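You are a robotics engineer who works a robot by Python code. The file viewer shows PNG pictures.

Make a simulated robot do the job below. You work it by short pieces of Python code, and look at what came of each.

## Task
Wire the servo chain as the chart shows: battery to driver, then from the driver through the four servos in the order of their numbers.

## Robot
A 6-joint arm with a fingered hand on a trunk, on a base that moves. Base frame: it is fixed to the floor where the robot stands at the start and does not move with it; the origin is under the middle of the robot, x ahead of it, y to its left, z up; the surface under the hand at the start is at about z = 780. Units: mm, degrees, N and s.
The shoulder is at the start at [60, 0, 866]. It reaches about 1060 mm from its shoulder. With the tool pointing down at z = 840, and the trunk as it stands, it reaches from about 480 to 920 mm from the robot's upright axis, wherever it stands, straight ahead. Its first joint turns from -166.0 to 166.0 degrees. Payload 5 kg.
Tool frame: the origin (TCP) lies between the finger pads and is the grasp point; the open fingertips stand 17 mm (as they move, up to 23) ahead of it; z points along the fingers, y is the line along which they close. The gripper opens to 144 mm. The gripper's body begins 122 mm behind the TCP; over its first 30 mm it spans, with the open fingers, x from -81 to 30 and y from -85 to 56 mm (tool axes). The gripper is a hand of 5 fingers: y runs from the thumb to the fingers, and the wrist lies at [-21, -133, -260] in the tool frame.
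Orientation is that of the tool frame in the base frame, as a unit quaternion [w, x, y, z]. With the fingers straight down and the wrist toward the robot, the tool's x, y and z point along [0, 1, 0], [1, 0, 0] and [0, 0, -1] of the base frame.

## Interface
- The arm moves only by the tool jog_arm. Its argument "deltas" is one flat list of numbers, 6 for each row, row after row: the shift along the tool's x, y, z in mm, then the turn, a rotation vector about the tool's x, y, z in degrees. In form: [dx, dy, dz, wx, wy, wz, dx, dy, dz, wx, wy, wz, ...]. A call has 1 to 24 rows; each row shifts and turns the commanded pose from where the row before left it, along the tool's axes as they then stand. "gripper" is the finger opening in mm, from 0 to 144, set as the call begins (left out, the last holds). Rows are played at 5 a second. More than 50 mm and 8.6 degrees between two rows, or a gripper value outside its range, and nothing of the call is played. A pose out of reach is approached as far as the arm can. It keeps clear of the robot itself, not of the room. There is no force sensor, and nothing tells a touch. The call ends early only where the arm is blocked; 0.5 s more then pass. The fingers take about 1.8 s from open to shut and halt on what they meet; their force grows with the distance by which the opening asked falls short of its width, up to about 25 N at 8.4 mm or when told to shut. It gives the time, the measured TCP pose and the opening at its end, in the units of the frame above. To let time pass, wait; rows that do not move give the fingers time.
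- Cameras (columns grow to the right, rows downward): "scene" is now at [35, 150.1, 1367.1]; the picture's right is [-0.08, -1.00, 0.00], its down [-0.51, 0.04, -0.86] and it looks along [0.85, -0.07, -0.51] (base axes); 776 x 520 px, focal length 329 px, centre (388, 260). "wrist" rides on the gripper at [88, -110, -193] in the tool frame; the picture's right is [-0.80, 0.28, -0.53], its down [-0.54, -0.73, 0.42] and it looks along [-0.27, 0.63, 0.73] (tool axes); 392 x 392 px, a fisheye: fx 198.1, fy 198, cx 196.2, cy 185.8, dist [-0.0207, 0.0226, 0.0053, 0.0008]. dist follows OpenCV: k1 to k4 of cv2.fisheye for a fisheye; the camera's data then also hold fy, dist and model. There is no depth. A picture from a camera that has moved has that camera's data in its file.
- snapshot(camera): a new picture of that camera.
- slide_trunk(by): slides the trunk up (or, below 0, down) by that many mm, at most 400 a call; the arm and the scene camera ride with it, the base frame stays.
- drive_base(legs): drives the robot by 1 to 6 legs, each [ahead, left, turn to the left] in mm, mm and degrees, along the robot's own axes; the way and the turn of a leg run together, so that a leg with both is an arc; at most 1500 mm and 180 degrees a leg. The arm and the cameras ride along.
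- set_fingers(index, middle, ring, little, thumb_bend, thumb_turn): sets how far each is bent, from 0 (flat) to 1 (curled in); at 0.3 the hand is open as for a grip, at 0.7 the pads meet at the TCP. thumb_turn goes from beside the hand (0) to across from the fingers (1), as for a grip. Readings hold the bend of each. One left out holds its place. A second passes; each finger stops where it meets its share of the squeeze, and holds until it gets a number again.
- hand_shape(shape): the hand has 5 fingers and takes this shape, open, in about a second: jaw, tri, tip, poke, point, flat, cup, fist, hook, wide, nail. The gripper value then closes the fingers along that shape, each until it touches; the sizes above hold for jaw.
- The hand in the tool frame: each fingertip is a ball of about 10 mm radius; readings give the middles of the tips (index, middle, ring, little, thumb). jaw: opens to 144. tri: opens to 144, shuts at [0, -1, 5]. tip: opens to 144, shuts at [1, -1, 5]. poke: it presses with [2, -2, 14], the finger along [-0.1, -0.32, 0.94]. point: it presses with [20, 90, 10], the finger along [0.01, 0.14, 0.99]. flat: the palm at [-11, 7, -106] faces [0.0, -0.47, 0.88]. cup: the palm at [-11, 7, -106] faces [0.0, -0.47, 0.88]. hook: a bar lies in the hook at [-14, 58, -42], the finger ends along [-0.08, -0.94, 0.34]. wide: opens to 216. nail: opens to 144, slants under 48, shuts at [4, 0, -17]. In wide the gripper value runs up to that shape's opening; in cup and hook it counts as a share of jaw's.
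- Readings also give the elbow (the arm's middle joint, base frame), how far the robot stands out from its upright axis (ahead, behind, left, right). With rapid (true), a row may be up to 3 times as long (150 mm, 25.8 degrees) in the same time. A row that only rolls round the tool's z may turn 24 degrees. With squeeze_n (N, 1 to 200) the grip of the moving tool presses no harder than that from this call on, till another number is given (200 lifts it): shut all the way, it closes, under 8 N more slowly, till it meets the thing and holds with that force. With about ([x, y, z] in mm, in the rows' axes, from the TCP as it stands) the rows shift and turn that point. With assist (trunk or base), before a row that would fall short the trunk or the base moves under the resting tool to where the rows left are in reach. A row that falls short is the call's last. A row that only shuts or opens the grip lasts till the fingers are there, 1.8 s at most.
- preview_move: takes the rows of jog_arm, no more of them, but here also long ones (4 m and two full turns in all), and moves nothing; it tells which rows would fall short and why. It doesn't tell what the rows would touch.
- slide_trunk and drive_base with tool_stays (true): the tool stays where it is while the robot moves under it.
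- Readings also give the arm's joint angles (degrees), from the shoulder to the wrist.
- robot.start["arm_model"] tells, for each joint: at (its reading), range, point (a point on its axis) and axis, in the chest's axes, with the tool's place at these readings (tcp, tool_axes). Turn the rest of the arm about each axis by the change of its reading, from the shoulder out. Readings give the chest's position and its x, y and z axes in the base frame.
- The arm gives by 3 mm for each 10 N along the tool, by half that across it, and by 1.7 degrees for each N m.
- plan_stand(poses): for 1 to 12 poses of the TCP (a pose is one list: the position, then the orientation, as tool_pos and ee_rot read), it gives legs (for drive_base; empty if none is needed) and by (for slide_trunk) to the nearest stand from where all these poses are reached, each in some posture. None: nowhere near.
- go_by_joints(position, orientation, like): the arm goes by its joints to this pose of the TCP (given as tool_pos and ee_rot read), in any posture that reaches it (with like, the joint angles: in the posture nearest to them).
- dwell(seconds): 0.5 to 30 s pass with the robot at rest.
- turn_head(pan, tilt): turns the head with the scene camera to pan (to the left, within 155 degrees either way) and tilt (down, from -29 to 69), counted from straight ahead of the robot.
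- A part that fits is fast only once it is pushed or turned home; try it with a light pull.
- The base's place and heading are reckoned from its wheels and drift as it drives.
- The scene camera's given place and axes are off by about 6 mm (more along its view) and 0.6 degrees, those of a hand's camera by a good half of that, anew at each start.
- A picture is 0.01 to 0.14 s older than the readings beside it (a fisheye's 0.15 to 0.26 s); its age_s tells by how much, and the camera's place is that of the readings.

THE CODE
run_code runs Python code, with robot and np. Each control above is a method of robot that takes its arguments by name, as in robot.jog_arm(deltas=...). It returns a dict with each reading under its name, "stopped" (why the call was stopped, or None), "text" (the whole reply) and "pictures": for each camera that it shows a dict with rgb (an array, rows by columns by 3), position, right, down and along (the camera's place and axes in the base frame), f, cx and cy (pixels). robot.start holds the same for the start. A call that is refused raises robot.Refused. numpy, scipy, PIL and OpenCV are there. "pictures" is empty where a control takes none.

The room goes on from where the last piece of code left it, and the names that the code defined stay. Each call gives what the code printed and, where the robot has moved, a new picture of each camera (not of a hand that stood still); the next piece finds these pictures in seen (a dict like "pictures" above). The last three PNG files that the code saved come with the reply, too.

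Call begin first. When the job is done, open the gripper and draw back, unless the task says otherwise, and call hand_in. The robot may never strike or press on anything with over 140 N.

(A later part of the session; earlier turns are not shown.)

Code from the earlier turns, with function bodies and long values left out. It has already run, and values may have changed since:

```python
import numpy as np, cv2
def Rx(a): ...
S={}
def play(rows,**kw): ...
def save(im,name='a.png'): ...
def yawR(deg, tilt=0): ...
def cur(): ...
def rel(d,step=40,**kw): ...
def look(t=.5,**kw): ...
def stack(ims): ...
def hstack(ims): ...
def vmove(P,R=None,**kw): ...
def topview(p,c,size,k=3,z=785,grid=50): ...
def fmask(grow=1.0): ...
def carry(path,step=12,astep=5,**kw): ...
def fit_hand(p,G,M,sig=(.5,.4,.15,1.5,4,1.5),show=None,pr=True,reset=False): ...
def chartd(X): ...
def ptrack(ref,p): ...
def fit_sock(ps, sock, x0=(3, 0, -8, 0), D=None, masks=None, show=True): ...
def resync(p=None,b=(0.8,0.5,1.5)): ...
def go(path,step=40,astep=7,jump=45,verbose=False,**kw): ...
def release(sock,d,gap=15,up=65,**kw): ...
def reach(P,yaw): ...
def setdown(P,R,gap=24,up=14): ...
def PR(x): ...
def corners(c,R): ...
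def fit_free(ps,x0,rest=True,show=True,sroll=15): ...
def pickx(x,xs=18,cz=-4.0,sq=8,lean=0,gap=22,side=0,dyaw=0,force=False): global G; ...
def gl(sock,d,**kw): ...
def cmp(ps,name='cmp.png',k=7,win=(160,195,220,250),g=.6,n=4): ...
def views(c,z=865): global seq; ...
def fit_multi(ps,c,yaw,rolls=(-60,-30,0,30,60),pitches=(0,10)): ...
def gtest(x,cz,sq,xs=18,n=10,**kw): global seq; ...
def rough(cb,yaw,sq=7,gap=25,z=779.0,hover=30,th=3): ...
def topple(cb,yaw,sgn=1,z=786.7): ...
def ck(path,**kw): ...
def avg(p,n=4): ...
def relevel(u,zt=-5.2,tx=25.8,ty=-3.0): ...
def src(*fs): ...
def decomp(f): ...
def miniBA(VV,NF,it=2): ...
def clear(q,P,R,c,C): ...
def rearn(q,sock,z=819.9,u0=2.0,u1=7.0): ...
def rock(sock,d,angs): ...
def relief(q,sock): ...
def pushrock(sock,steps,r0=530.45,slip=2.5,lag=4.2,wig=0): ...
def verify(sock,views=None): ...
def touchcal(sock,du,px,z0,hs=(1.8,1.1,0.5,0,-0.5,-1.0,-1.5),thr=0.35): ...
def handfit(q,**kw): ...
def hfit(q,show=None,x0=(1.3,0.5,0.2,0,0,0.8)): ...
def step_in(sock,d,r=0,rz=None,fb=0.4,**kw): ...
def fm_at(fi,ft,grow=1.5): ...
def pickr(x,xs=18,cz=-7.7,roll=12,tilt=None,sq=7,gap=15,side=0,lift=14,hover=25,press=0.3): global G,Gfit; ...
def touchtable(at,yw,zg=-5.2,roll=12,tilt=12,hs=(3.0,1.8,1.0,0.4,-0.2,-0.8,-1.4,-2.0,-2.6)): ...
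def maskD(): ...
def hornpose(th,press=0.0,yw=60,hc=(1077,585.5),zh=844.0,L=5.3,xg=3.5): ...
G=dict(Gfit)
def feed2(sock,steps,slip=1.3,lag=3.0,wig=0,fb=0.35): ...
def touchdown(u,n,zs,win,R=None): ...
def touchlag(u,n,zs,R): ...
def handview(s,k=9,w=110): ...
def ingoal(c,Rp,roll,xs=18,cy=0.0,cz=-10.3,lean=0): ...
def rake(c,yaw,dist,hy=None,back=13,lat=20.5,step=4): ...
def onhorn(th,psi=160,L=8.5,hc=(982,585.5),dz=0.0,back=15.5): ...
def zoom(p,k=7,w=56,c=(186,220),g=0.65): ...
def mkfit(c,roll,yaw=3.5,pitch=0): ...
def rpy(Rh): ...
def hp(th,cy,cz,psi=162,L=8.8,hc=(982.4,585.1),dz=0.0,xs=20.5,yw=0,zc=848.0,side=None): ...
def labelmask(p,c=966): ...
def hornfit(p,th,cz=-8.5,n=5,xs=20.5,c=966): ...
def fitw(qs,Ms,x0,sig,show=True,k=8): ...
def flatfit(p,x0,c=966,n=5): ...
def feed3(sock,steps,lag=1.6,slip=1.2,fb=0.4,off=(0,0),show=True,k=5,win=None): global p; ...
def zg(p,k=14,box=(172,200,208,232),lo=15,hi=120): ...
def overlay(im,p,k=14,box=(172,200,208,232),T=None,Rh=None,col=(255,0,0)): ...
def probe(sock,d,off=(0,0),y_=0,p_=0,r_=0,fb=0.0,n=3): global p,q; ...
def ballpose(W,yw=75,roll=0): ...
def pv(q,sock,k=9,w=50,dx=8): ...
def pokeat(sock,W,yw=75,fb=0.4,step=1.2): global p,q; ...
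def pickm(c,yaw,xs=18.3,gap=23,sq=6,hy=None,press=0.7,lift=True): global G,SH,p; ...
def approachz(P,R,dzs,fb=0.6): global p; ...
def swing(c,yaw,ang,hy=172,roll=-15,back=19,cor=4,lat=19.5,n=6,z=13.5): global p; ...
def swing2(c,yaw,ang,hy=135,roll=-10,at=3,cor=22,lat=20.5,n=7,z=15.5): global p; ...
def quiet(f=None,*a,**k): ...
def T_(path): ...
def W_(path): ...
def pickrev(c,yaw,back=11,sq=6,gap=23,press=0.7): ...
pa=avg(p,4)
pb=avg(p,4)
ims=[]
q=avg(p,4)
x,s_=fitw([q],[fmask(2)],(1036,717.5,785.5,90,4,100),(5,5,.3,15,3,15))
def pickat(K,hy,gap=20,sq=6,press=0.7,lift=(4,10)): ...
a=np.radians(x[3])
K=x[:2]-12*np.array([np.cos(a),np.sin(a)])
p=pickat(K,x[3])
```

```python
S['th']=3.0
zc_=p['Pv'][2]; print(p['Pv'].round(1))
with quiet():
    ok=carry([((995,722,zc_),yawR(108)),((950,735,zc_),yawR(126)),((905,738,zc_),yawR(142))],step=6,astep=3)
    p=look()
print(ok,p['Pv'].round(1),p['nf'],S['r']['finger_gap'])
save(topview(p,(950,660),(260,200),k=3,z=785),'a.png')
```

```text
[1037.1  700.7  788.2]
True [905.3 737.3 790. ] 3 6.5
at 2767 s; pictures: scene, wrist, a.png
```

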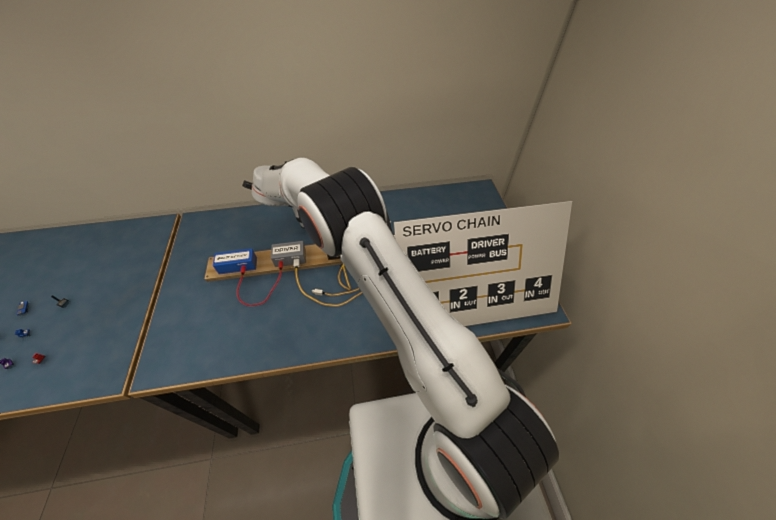

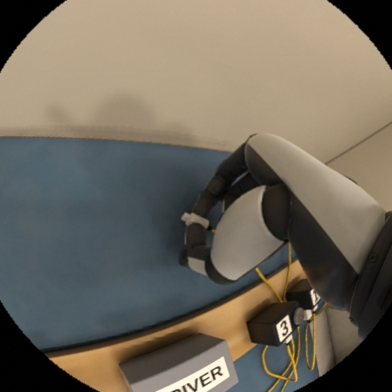

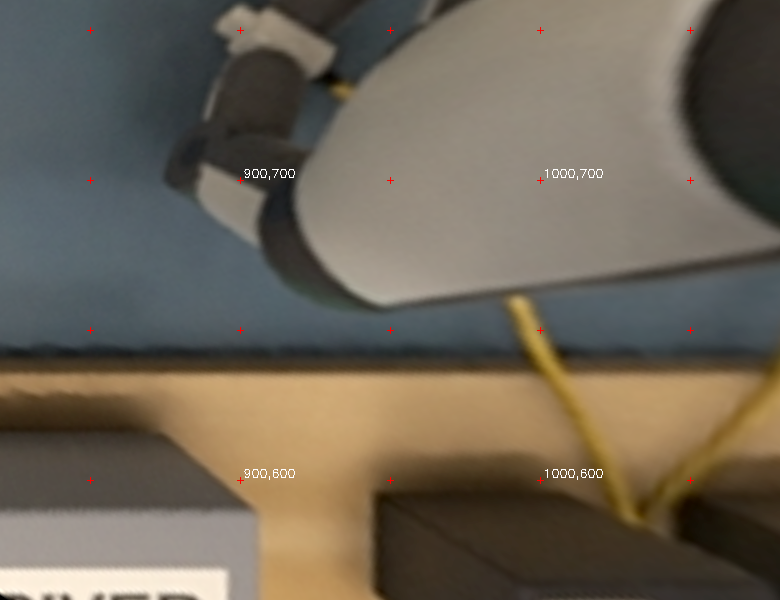

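```python
with quiet():
    S['bias']=p['Pv']-S['cmd'][0]
    R=yawR(142)@Rx(12)
    K=np.array([902,741,789.5])
    vmove(K-R@np.array([4.5,-1,-10.5]),R,step=2.5,astep=3)
    play([[0]*6],gripper=32)
    p=look()
    im0=cv2.resize(p['rgb'][175:275,140:240],None,fx=5,fy=5,interpolation=cv2.INTER_CUBIC)
    rel((0,0,15),step=3); vmove((915,725,825),yawR(142),step=8); p=look()
save(hstack([im0,topview(p,(910,735),(100,100),k=5,z=785)]),'a.png')
```

```text
at 2774 s; pictures: scene, wrist, a.png
```

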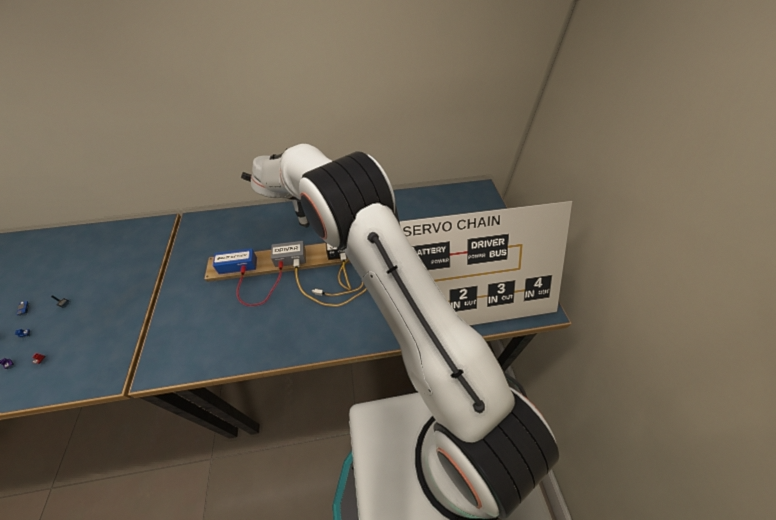

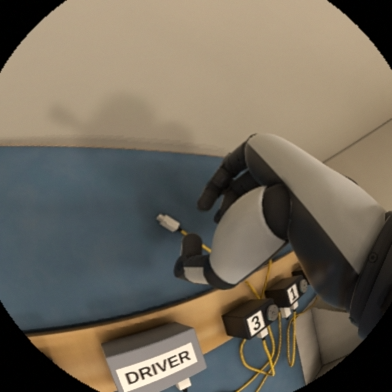

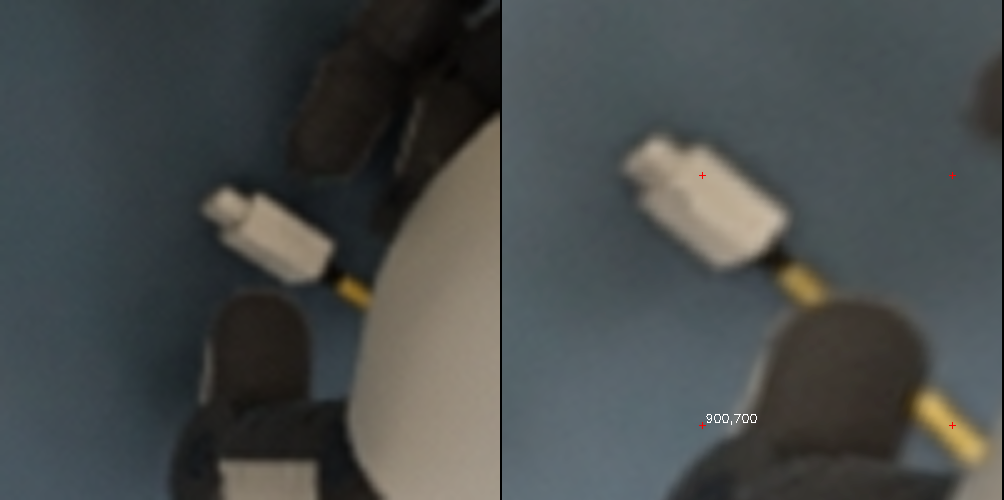

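```python
pa=avg(p,4)
with quiet():
    go([(np.array([890,715,830.])-S['bias'],yawR(180))],step=15,astep=6); p=look()
pb=avg(p,4); print(p['nf'],pa['nf'])
ims=[]
for r0 in (90,130,180):
    x,s_=fitw([pa,pb],[fmask(2)]*2,(894,748,785,140,0,r0),(5,5,3,15,5,40))
    ims.append(hstack(s_))
save(stack(ims),'f.png')
```

```text
6 5
[892.62 749.7  785.31 141.13   1.43 100.49] cost 359.9 1043
[892.5  749.61 785.52 141.91   0.19 101.1 ] cost 359.7 1047
[891.92 748.75 786.38 140.94   3.23 167.03] cost 601.1 1088
at 2776 s; pictures: scene, wrist, f.png
```

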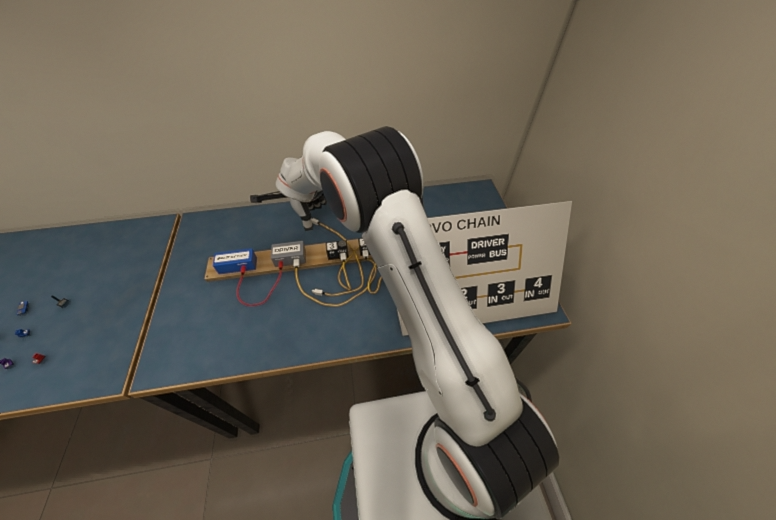

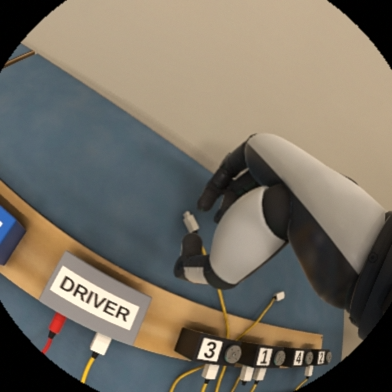

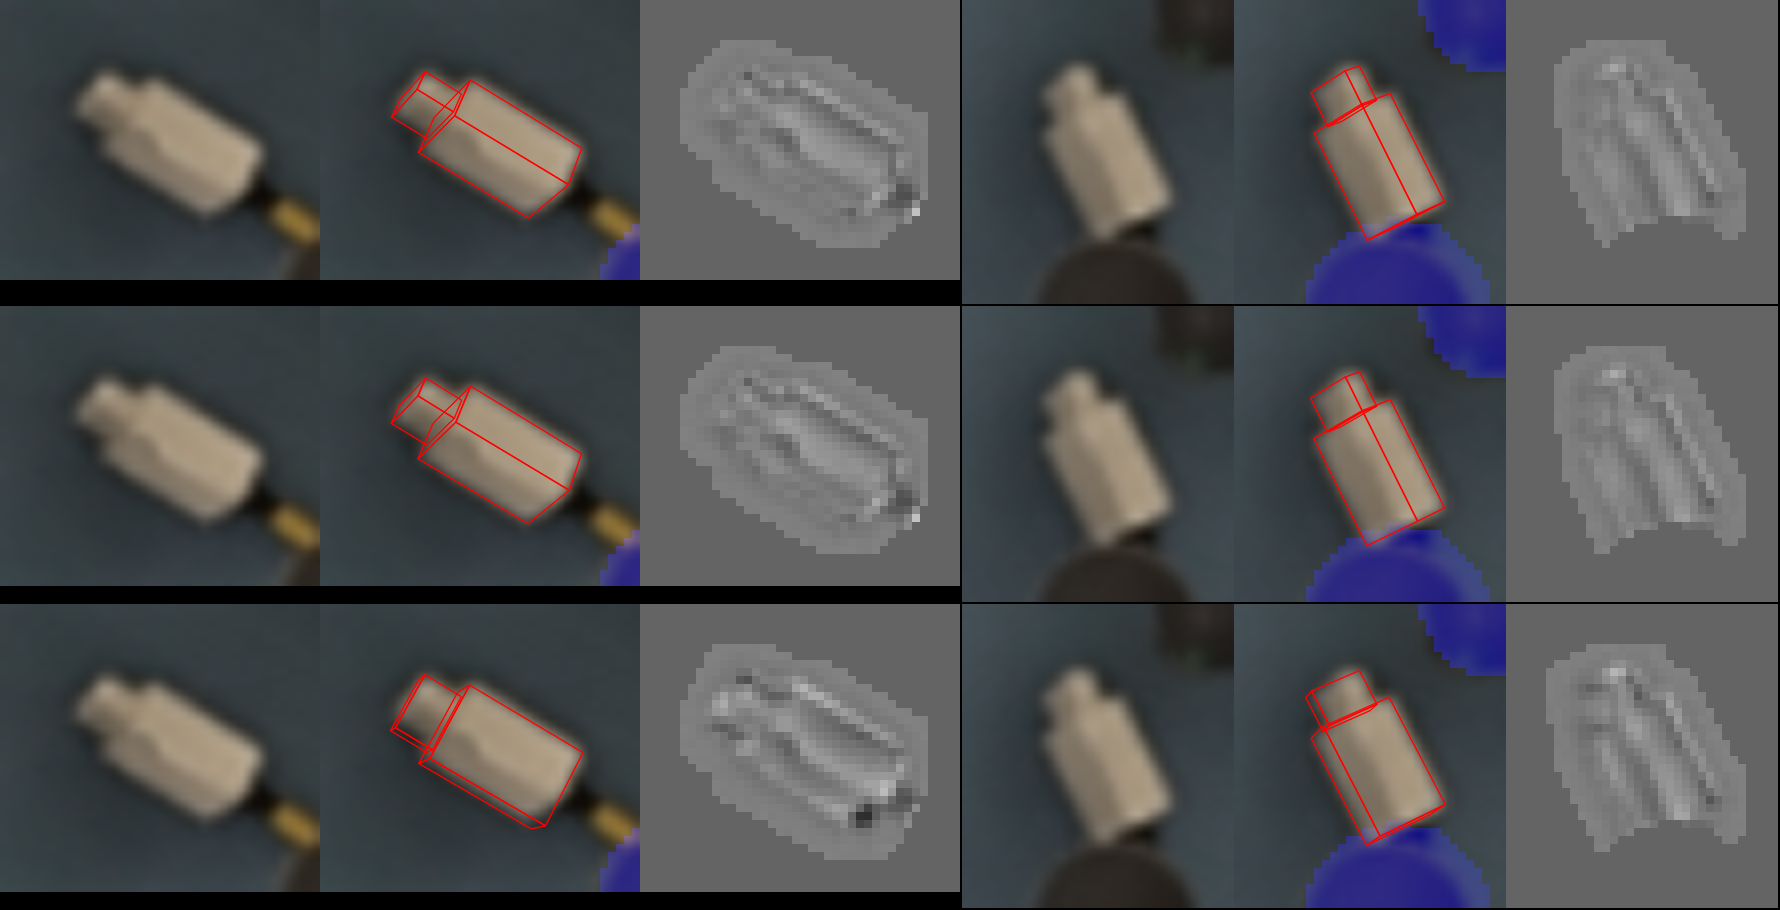

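```python
with quiet():
    go([(np.array([895,735,830.])-S['bias'],yawR(141))],step=15,astep=6); p=look(); S['bias']=p['Pv']-S['cmd'][0]
a=np.radians(141); cb=np.array([892.5,749.7])-11*np.array([np.cos(a),np.sin(a)])
R=yawR(141); f=lambda y,dz=0: np.array([cb[0],cb[1],786.7+dz])+R@np.array([-3.8,-y,0])
cz=lambda p:cv2.resize(p['rgb'][165:275,135:235],None,fx=3,fy=3,interpolation=cv2.INTER_CUBIC)
ims=[]
with quiet():
    vmove(f(11,25),R,step=10,gripper=40); p=look(); S['bias']=p['Pv']-S['cmd'][0]
    vmove(f(11,1),R,step=5); p=look(); ims.append(cz(p))
    for y in (18,22,26,31):
        vmove(f(y,1),R,step=2); p=look(); ims.append(cz(p))
    vmove(f(31,25),R,step=6); p=look(); ims.append(cz(p))
save(stack([hstack(ims[:3]),hstack(ims[3:])]),'a.png')
```

```text
at 2789 s; pictures: scene, wrist, a.png
```

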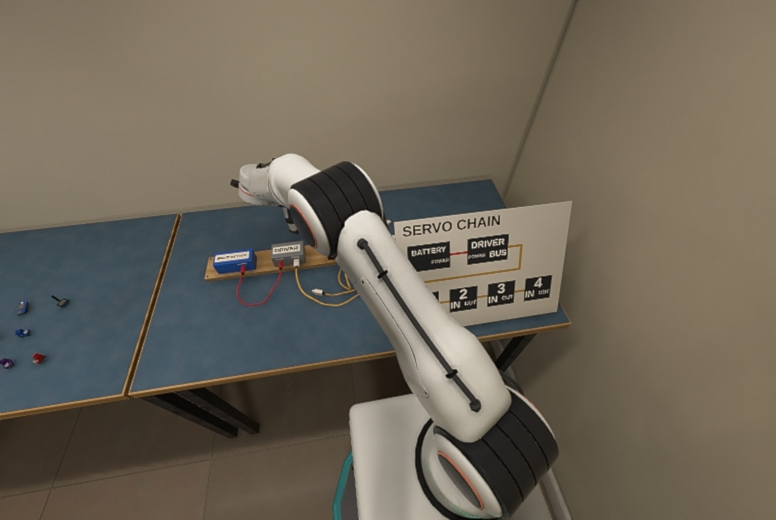

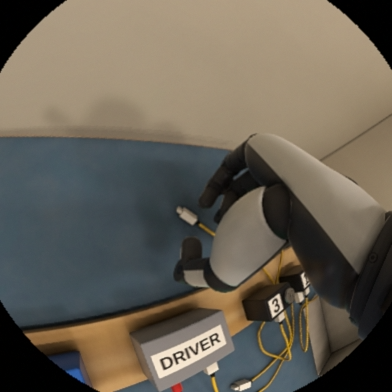

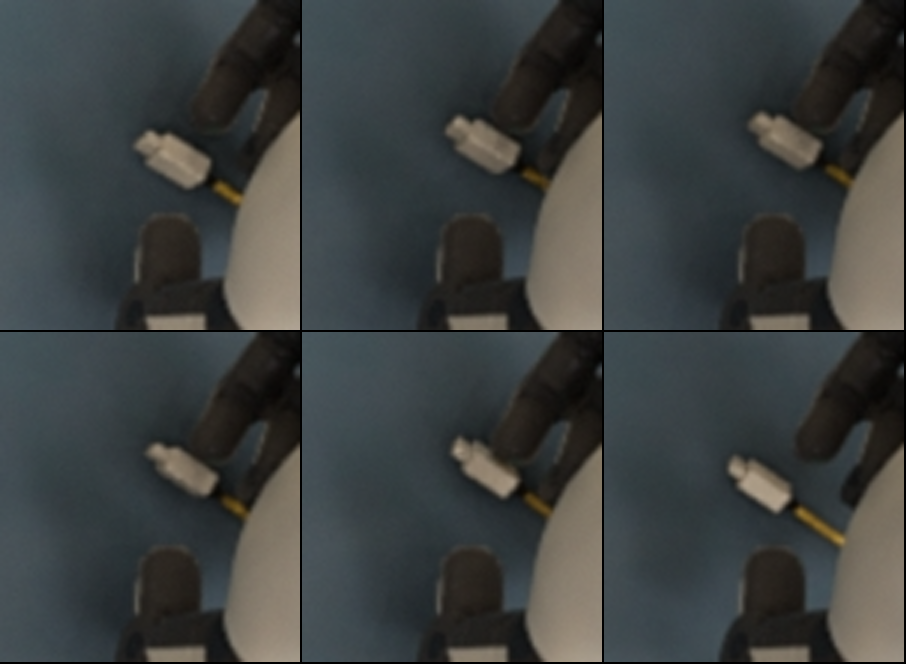

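```python
pa=avg(p,4)
with quiet():
    go([(np.array([885,715,830.])-S['bias'],yawR(175))],step=15,astep=6); p=look()
pb=avg(p,4); print(p['nf'],pa['nf'])
ims=[]
for r0 in (10,50,90):
    x,s_=fitw([pa,pb],[fmask(2)]*2,(889,746,785,140,0,r0),(5,5,3,15,5,40))
    ims.append(hstack(s_))
save(stack(ims),'f.png')
save(topview(p,(960,560),(300,330),k=3,z=785),'a.png')
```

```text
6 4
[887.86 745.08 788.76 137.92   1.22   5.77] cost 686.3 1117
[887.81 744.69 786.69 135.92   2.98  32.51] cost 507.8 991
[886.66 743.93 788.63 134.45   4.56  80.1 ] cost 708.4 1012
at 2791 s; pictures: scene, wrist, f.png, a.png
```

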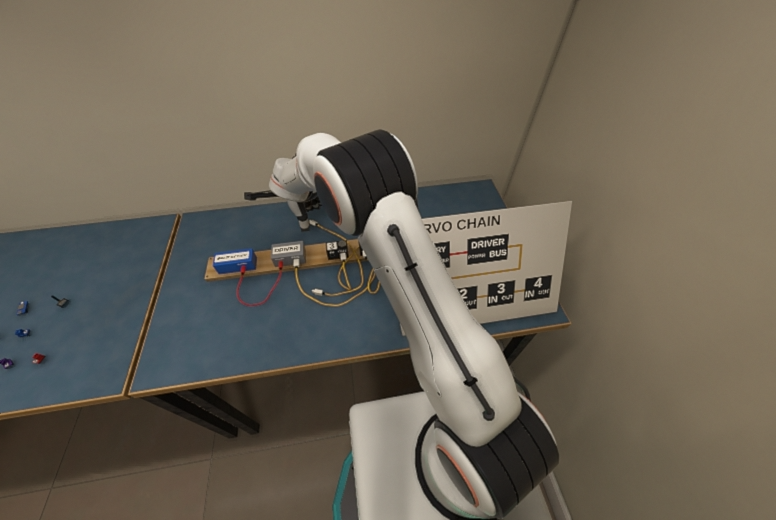

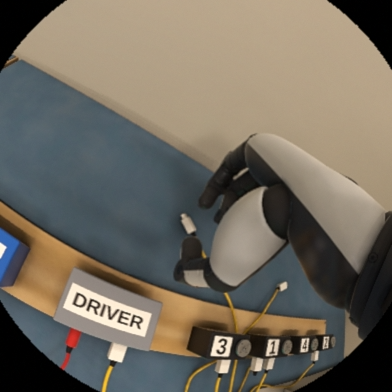

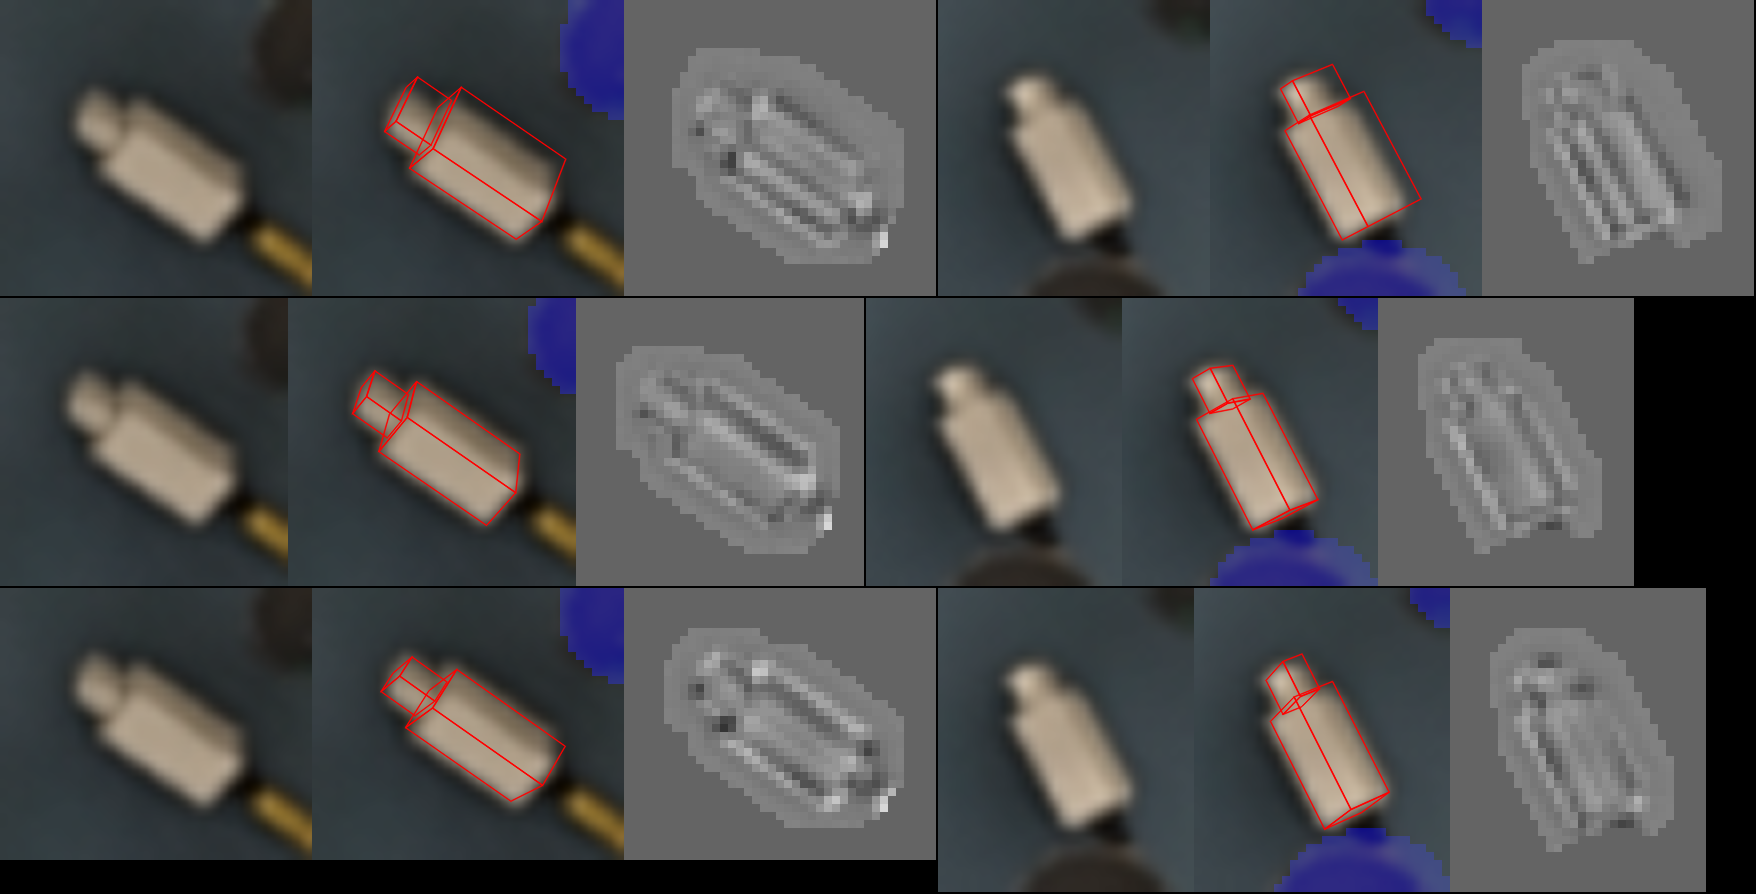

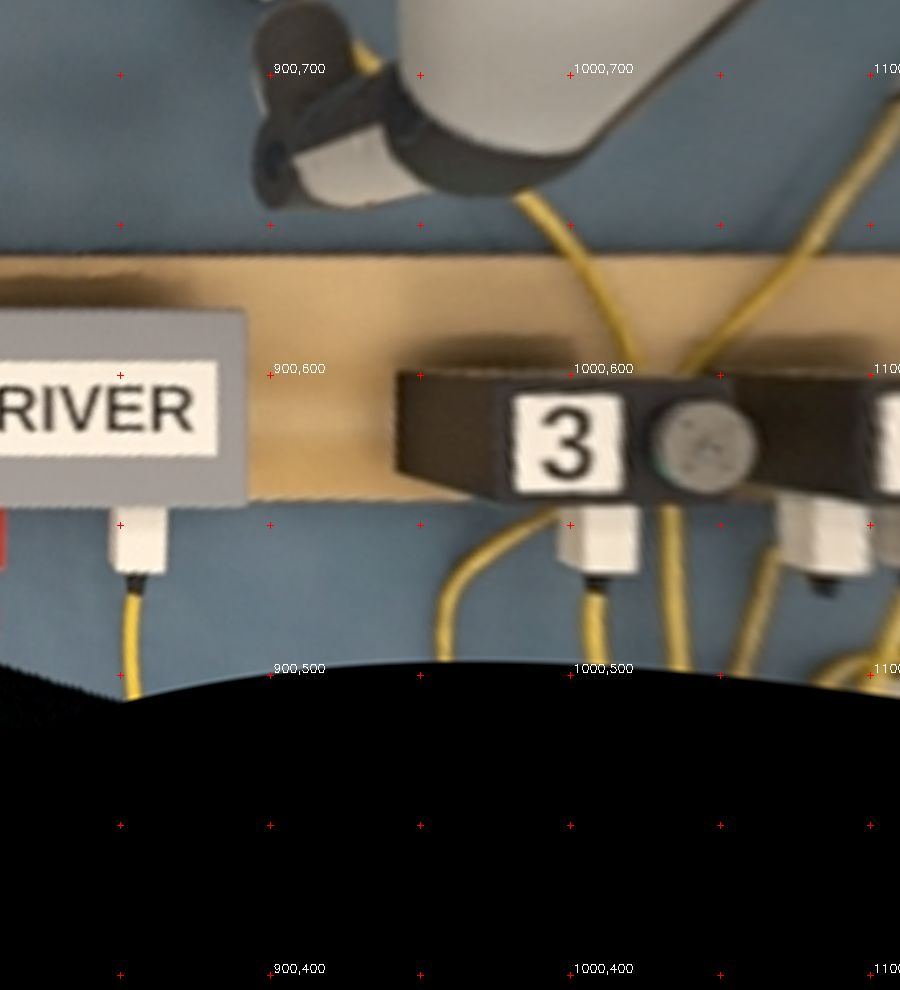

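```python
yw=136; a=np.radians(yw); cb=np.array([887.8,744.7])-11*np.array([np.cos(a),np.sin(a)])
R=yawR(yw); f=lambda y,z: np.array([cb[0],cb[1],z])+R@np.array([-3.0,-y,0])
ims=[]
with quiet():
    vmove(f(22,815),R,step=10,astep=5,gripper=40); p=look(); S['bias']=p['Pv']-S['cmd'][0]
    vmove(f(22,791),R,step=5); p=look(); ims.append(cz(p)); S['bias']=p['Pv']-S['cmd'][0]
for y,z in ((24,787.5),(26,785),(28,783),(30,782)):
    with quiet(): vmove(f(y,z),R,step=1.5); p=look(); ims.append(cz(p))
    print((p['Pv']-f(y,z)).round(1))
robot.dwell(seconds=3)
with quiet(): vmove(f(30,790),R,step=1.5); vmove(f(10,815),R,step=6); p=look(); ims.append(cz(p))
save(stack([hstack(ims[:3]),hstack(ims[3:])]),'a.png')
pa=avg(p,4); ims=[]
for r0 in (0,35):
    x,s_=fitw([pa],[fmask(2)],(885,742,783.1+r0/10,136,0,r0),(5,5,.5,15,3,40)); ims.append(hstack(s_))
save(stack(ims),'f.png')
```

```text
[ 0.5 -0.  -0.6]
[0.3 0.4 0.2]
[1.5 1.1 1.5]
[0.8 1.9 3. ]
[884.21 740.81 783.98 136.75   0.02  -1.82] cost 96.0 551
[882.41 740.41 786.9  137.46  -1.53  -2.24] cost 83.2 555
at 2808 s; pictures: scene, wrist, a.png, f.png
```

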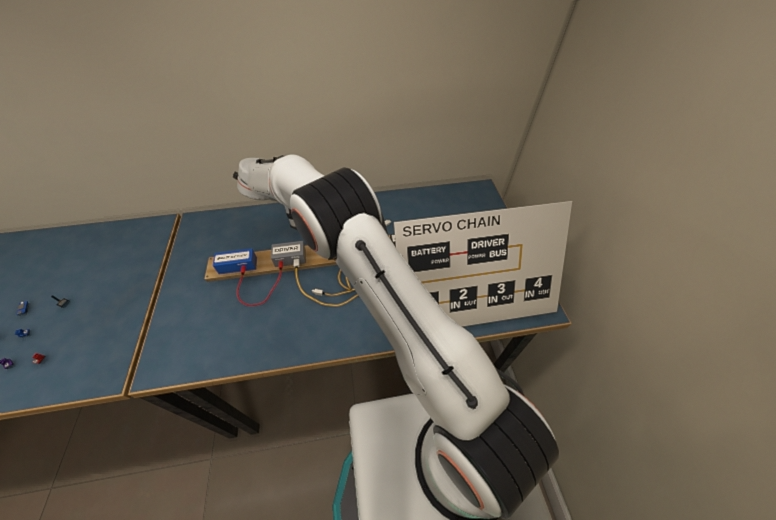

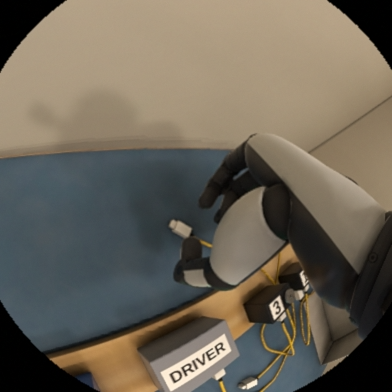

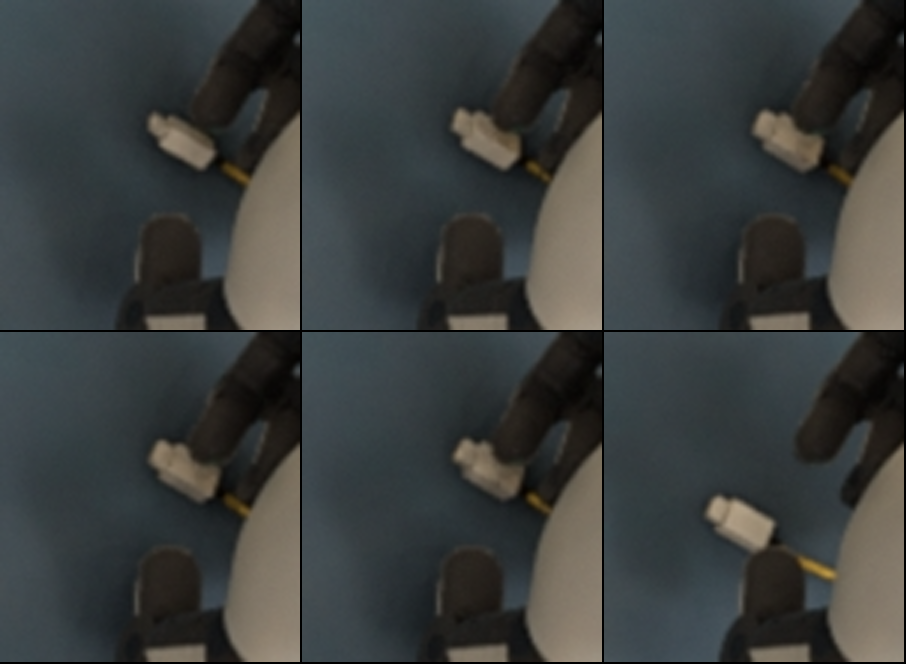

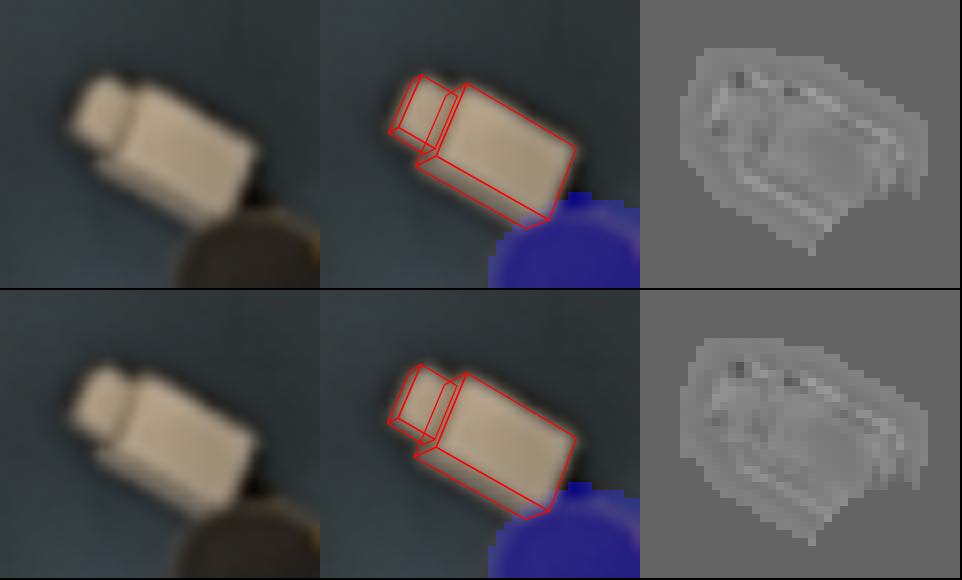

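```python
for f in ['approach','yawR','body','chartd','verify','fit_sock','sockview','pokeat','ballpose','pv']:
    print('-----',f); src(globals()[f])
print(S['r'].keys()); print(S['r'].get('fingertips'))
```

```text
----- approach
def approach (c, yaw, D, back=14, gap=None, roll=0, tilt=0, zc=775.3) :
    R=(yawR(yaw,tilt)@Rx(roll)); pin=(c+(Rz(yaw)@np.array([-back,0,0]))); pin[2]=ZT; tg=(pin-(R@np.array([PIN[0],PIN[1],(zc-ZT)]))); return (tg,R)
----- yawR
def yawR (deg, tilt=0) :
    return ((Rz(deg)@np.array([(1, 0, 0),(0, -1, 0),(0, 0, -1.0)]))@Ry(tilt))
----- body
def body (q, P, R, c, C) :
    _=fk(q,True); _0; _=_1; pts=_2; L52:<pts>; x=next(pts) else L74; goto L52; L74:<(c+(C@x))>; (c+(C@x)); pts=x; x=?; sp=[]; seg=<L50:<np.linspace(0,1,n)>; t=next(np.linspace(0,1,n)) else L114; sp.append(((a+((b-a)*t)),r,nm)); goto L50; L114:; return None>; seg(pts[1],pts[3],75,5,'upper'); seg(pts[3],pts[4],65,3,'fore'); seg(pts[4],pts[5],52,5,'fore'); seg(pts[5],pts[6],50,3,'wrist'); T=<return (P+(R@np.array(v,float)))>; seg(pts[6],T((-21, -75, -184)),45,4,'flange'); seg(T((-21, -70, -170)),T((-25, 0, -95)),55,3,'palm'); sp.append((T((-28, 25, -80)),52,'knuckles')); sp.append((T(CAMP),28,'cam')); sp.append((T(((CAMP+np.array((-21, -100, -215)))/2)),22,'cam')); return sp; SWAP; SWAP; x=?; RERAISE
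----- chartd
def chartd (X) :
    pd=<poly=np.array(poly,np.float32); L120:<X>; x=next(X) else L250; goto L120; L250:; max(0,-cv2.pointPolygonTest(poly,(float(x[1]),float(x[2])),True)); x=np.array; d2=?(x); return np.hypot(d2,np.maximum(np.maximum((u0-X[(None:None,0)]),(X[(None:None,0)]-u1)),0)); SWAP; SWAP; x=?; RERAISE>; prop=[[295,780],[425,1000],[435,998],[480,780]]; return np.minimum.reduce([pd([[285,780],[446,1050],[455,1046],[300,780]],1103,1555),pd([[290,779],[290,784],[496,784],[496,779]],1103,1555),pd(prop,1150,1205),pd(prop,1440,1470)])
----- verify
def verify (sock, views=None) :
    u=SOCK[sock][0]; ps=[]; if_true views ->L104; views; L104:; L106:; _=next([(((u+62),600,885),135),(((u+46),600,885),150),(((u+110),590,885),115)]) else L288; P=_0; yaw=_1; if_true go([((np.array(P)-S['bias']),yawR(yaw))],step=25) ->L232; goto L106; L232:; ps.append(st('v')); goto L106; L288:; x=fit_sock(ps,sock,x0=(7, 0, 0, 0),masks=([fmask(2)]*len(ps))); sockview(ps,sock,k=8); return (x,ps)
----- fit_sock
def fit_sock (ps, sock, x0=(3, 0, -8, 0), D=None, masks=None, show=True) :
    if_true D ->L38; D; L38:<DIM>; D=DIM; if_true masks ->L86; masks; L86:<([None]*len(ps))>; masks=([None]*len(ps)); ps_=<R=((Rz((90+x[1]))@Ry(x[2]))@Rx(x[3])); return (((SOCK[sock]+[x[4],0,x[5]])+(R[(None:None,0)]*(x[0]-D['nl']))),R)>; ms=[]; L128:<zip(ps,masks)>; _=next(zip(ps,masks)) else L650; p=_0; m=_1; mm=np.zeros((392, 392),np.uint8); s_=SOCK[sock]; if_false (p['position'][1]>566) ->L340; poly=[[(s_[0]-20),568,838],[(s_[0]+20),568,838],[(s_[0]+20),600,838],[(s_[0]-20),600,838]]; goto L464; L340:; poly=[[(s_[0]-20),568,821],[(s_[0]+20),568,821],[(s_[0]+20),568,838],[(s_[0]+20),600,838],[(s_[0]-20),600,838],[(s_[0]-20),568,838]]; L464:; cv2.fillPoly(mm,[proj(p,poly).astype(np.int32)],1); if_none m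 ->L628; goto L630; L628:<m>; L630:<False>; (mm>0)((m|False)); goto L128; L650:<ms.append>; ms.append; x=np.r_[(x0,0,0)].astype(float); L758:<range(3)>; it=next(range(3)) else L918; L798:<zip(ps,ms)>; _=next(zip(ps,ms)) else L856; p=_0; m=_1; goto L798; L856:<Obs(*[p]+*ps_(x)+*m+*D,**)>; Obs(*[p]+*ps_(x)+*m+*D,**); SWAP; m=p; p=m; O=?; _=lsq(<L78:<O>; o=next(O) else L166; goto L78; L166:; (o.res(*ps_(x),**)/(3+(0.06*o.con))); o=np.concatenate; return ?[(np.r_(o),(x[3]/2),(x[4:None]/0.3))]; SWAP; SWAP; o=?; RERAISE>,x,(0.15, 0.7, 0.7, 0.7, 0.1, 0.1)); x=_0; r_=_1; cov=_2; goto L758; L918:; if_false show ->L1060; L970:<O>; o=next(O) else L1032; goto L970; L1032:<o.show(*ps_(x)+*9,**)>; o.show(*ps_(x)+*9,**); o=stack; ?(save(o),'f.png'); L1060:; print(sock,('depth %.2f yaw %.1f pitch %.1f roll %.1f off %.2f %.2f'%tuple(x))); return (ps_(x)+(x)); SWAP; SWAP; m=?; p=?; RERAISE; SWAP; SWAP; o=?; RERAISE
----- sockview
def sockview (ps, sock, name='a.png', k=9, gamma=0.6, w=40) :
    ims=[]; s_=SOCK[sock]; L28:<ps>; q=next(ps) else L510; im=rect(q,(s_[0],545,s_[2]),(w,60),k,ay=(0, -1, 0),gamma=gamma); L108:<range(520,575,5)>; n=next(range(520,575,5)) else L348; cv2.line(im,(0,int(((575-n)*k))),(12,int(((575-n)*k))),(255, 255, 0),1); cv2.putText(im,str(n),(14,(int(((575-n)*k))+4)),0,0.35,(255, 255, 0),1); goto L108; L348:; cv2.line(im,(int(((w*k)/2)),0),(int(((w*k)/2)),(60*k)),(0, 255, 0),1); ims.append(im); goto L28; L510:; L588:<range(0,len(ims),5)>; i=next(range(0,len(ims),5)) else L630; goto L588; L630:<hstack(ims[i:(i+5)])>; hstack(ims[i:(i+5)]); i=stack; ?(save(i),name); return None; SWAP; SWAP; i=?; RERAISE
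----- pokeat
def pokeat (sock, W, yw=75, fb=0.4, step=1.2) :
    _=ballpose(W,yw); P=_0; R=_1; vmove(P,R,step=step); p=look(); e=(p['Pv']-P); S['bias']=(S['bias']+((fb*np.clip(e,-0.8,0.8))*np.array((1, 0, 1)))); f=np.array(S['r']['fingertips'][0]); q=avg(p,3); print(np.round(W,1),'err',e.round(2),'ball',(p['Pv']+(p['Rv']@(f+(1.3, -0.5, -0.5)))).round(1),f); return e
----- ballpose
def ballpose (W, yw=75, roll=0) :
    R=(yawR(yw)@Rx(roll)); return ((np.array(W,float)-(R@BC)),R)
----- pv
def pv (q, sock, k=9, w=50, dx=8) :
    s_=SOCK[sock]; im=rect(q,((s_[0]+dx),545,(s_[2]+3)),(w,44),k,ay=(0, -1, 0),gamma=0.55); L106:<range(525,568,5)>; n=next(range(525,568,5)) else L290; y=int(((567-n)*k)); cv2.line(im,(0,y),(14,y),(255, 255, 0),1); cv2.putText(im,str(n),(15,(y+4)),0,0.35,(255, 255, 0),1); goto L106; L290:; y=int((21*k)); cv2.line(im,(40,y),((w*k),y),(0, 255, 0),1); return im
dict_keys(['stopped', 'text', 't', 'tool_pos', 'ee_rot', 'finger_gap', 'shape', 'bend', 'fingertips', 'joint angles', 'elbow', 'trunk travel left (down, up)', 'robot x, y, heading', 'stands out', 'chest position', 'chest axes', 'head pan, tilt', 'pictures'])
[[1.9, 30.8, -15.4], [-12.4, -4.4, -66.6], [-35.1, -9.8, -79.2], [-52.0, -12.1, -88.2], [2.5, -31.9, -18.6]]
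at 2808 s; pictures: none, as the robot has not moved
```

```python
SH=[]
S['th']=5
ok=pickm(np.array([884.8,741.0,783.1]),136.7,xs=17.5)
print(ok,S['r']['finger_gap'])
```

```text
!! off [-4.6  0.3  6.5] None
!! off [-4.6  1.2  5.8] None
pre [897.93 730.47 784.83] [0.15 0.18 0.72] ([4.2, 22.1, -16.7], [3.1, -22.5, -18.0], 21.8)
nf 3
fit [884.8  740.98 783.1  136.7 ] rms 4.5
!! off [-4.8  2.8  5.6] None
!! off [-4.7  1.7  5.6] None
1.5 [-0.42 -0.09  1.4 ] lag 0.20 3
!! off [-3.8  1.5  6.2] None
0.3 [ 0.46 -0.5   0.3 ] lag 0.60 3
!! off [-5.3  2.4  5.7] None
-0.7 [-0.26 -0.24  0.2 ] lag 0.10 3
!! off [-5.4  2.3  6.6] None
-1.7 [-0.25 -0.53 -0.38] lag 1.00 3
fit [885.05 741.07 783.1  137.3 ] rms 4.4
before shut [17.64 -0.34 -8.06]
shut [897.87 729.26 774.49] [0.27 0.28 0.67] ([3.8, 14.6, -15.7], [3.1, -16.2, -18.6], 10.6)
fit [884.98 741.03 783.1  137.69] rms 5.1
grip [17.51 -0.53 -8.5 ] [-0.   1.8  0.4]
  hand [ 0.24 -0.01  0.05 -0.49  3.9  -1.78] tip [24.42 -0.08 -7.15] px [181.58 215.31] [186.87 218.28] rms 4.8 con 100
!! off [-6.3  1.9  6.1] None
!! off [-4.1 -0.3  5.9] None
up [898.43 727.71 789.29] [0.2  0.25 0.72] ([3.8, 14.6, -15.7], [3.1, -16.2, -18.6], 10.0)
  hand [ 0.32 -0.05  0.06 -0.73  1.02  0.31] tip [24.75 -0.77 -8.15] px [181.56 215.39] [186.81 218.28] rms 4.3 con 89
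True 10.0
at 2820 s; pictures: scene, wrist, f.png
```

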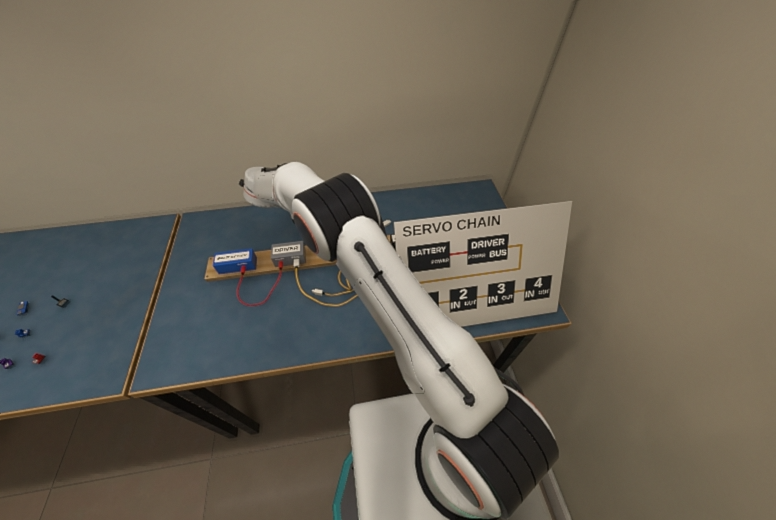

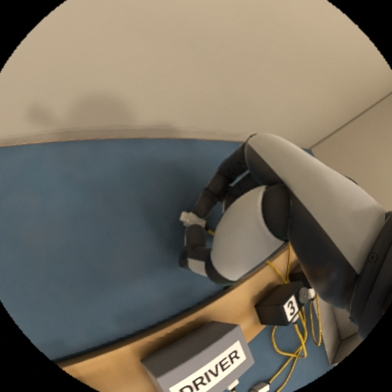

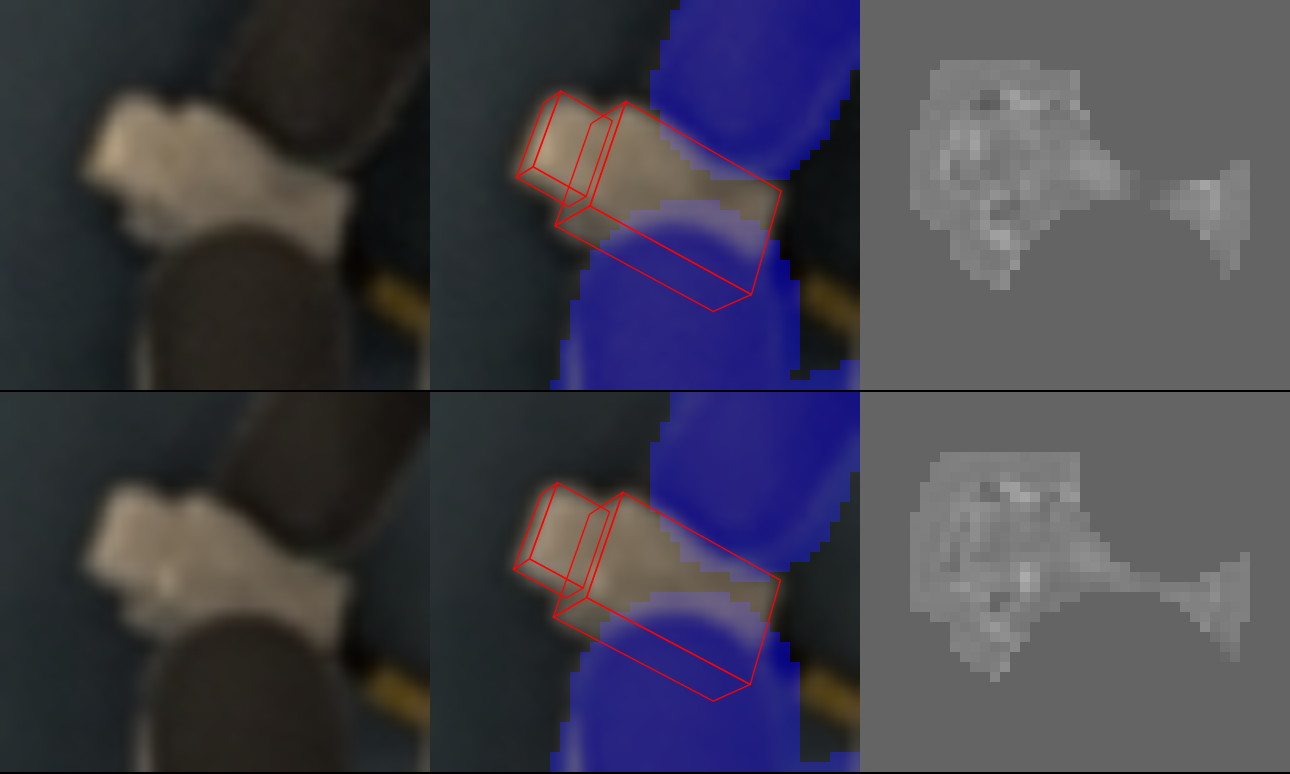

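```python
print(G['px'],G['c'])
with quiet():
    ok=carry([((925,700,850),yawR(135)),((965,650,920),yawR(130)),((995,590,990),yawR(125)),((1000,540,1020),yawR(120))],step=10,astep=3)
    p=look()
print(ok,p['Pv'].round(1),S['r']['finger_gap'])
sc=robot.snapshot(camera='scene')['pictures']['scene']['rgb']
save(cv2.resize(sc[140:340,240:460],None,fx=4,fy=4,interpolation=cv2.INTER_CUBIC),'a.png')
```

```text
[181.56149597 215.38683274] [17.5079401  -0.52958699 -8.49521101]
True [1002.8  537.8 1019.1] 9.4
at 2829 s; pictures: scene, wrist, a.png
```

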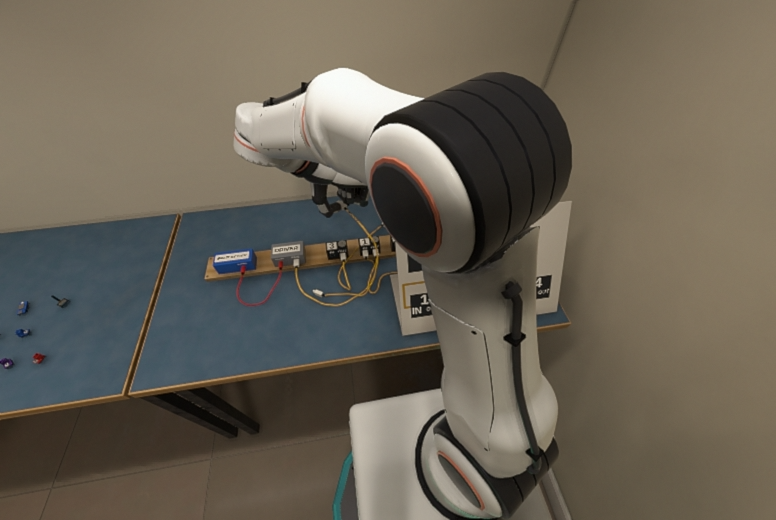

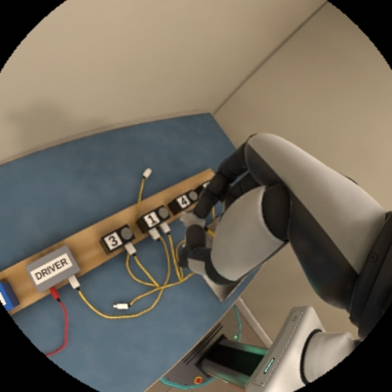

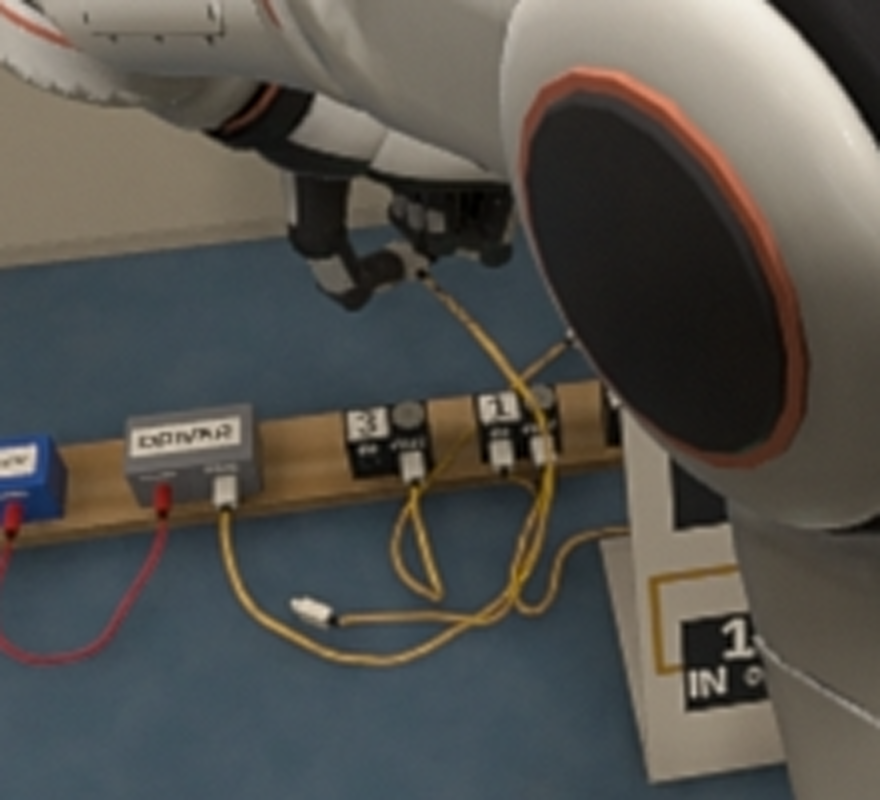

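```python
with quiet():
    ok=carry([((1060,555,965),yawR(100)),((1120,560,910),yawR(92)),((1171,552,870),yawR(91))],step=10,astep=3)
    p=look(); S['bias']=p['Pv']-S['cmd'][0]
print(ok,p['Pv'].round(1),p['nf'],S['r']['finger_gap'],S['bias'].round(1))
SH=[]; fit_hand(avg(p,3),G,G['M'],show=SH); save(SH[0],'f.png')
save(topview(p,(1100,520),(300,200),k=3,z=800),'a.png')
```

```text
True [1173.6  552.6  867.8] 3 9.3 [-1.8  3.4  4.2]
  hand [  0.9    1.12  -0.06   4.47 -10.4    2.45] tip [ 25.73  -2.95 -12.1 ] px [181.87 215.45] [186.58 218.57] rms 5.2 con 34
at 2836 s; pictures: scene, wrist, f.png, a.png
```

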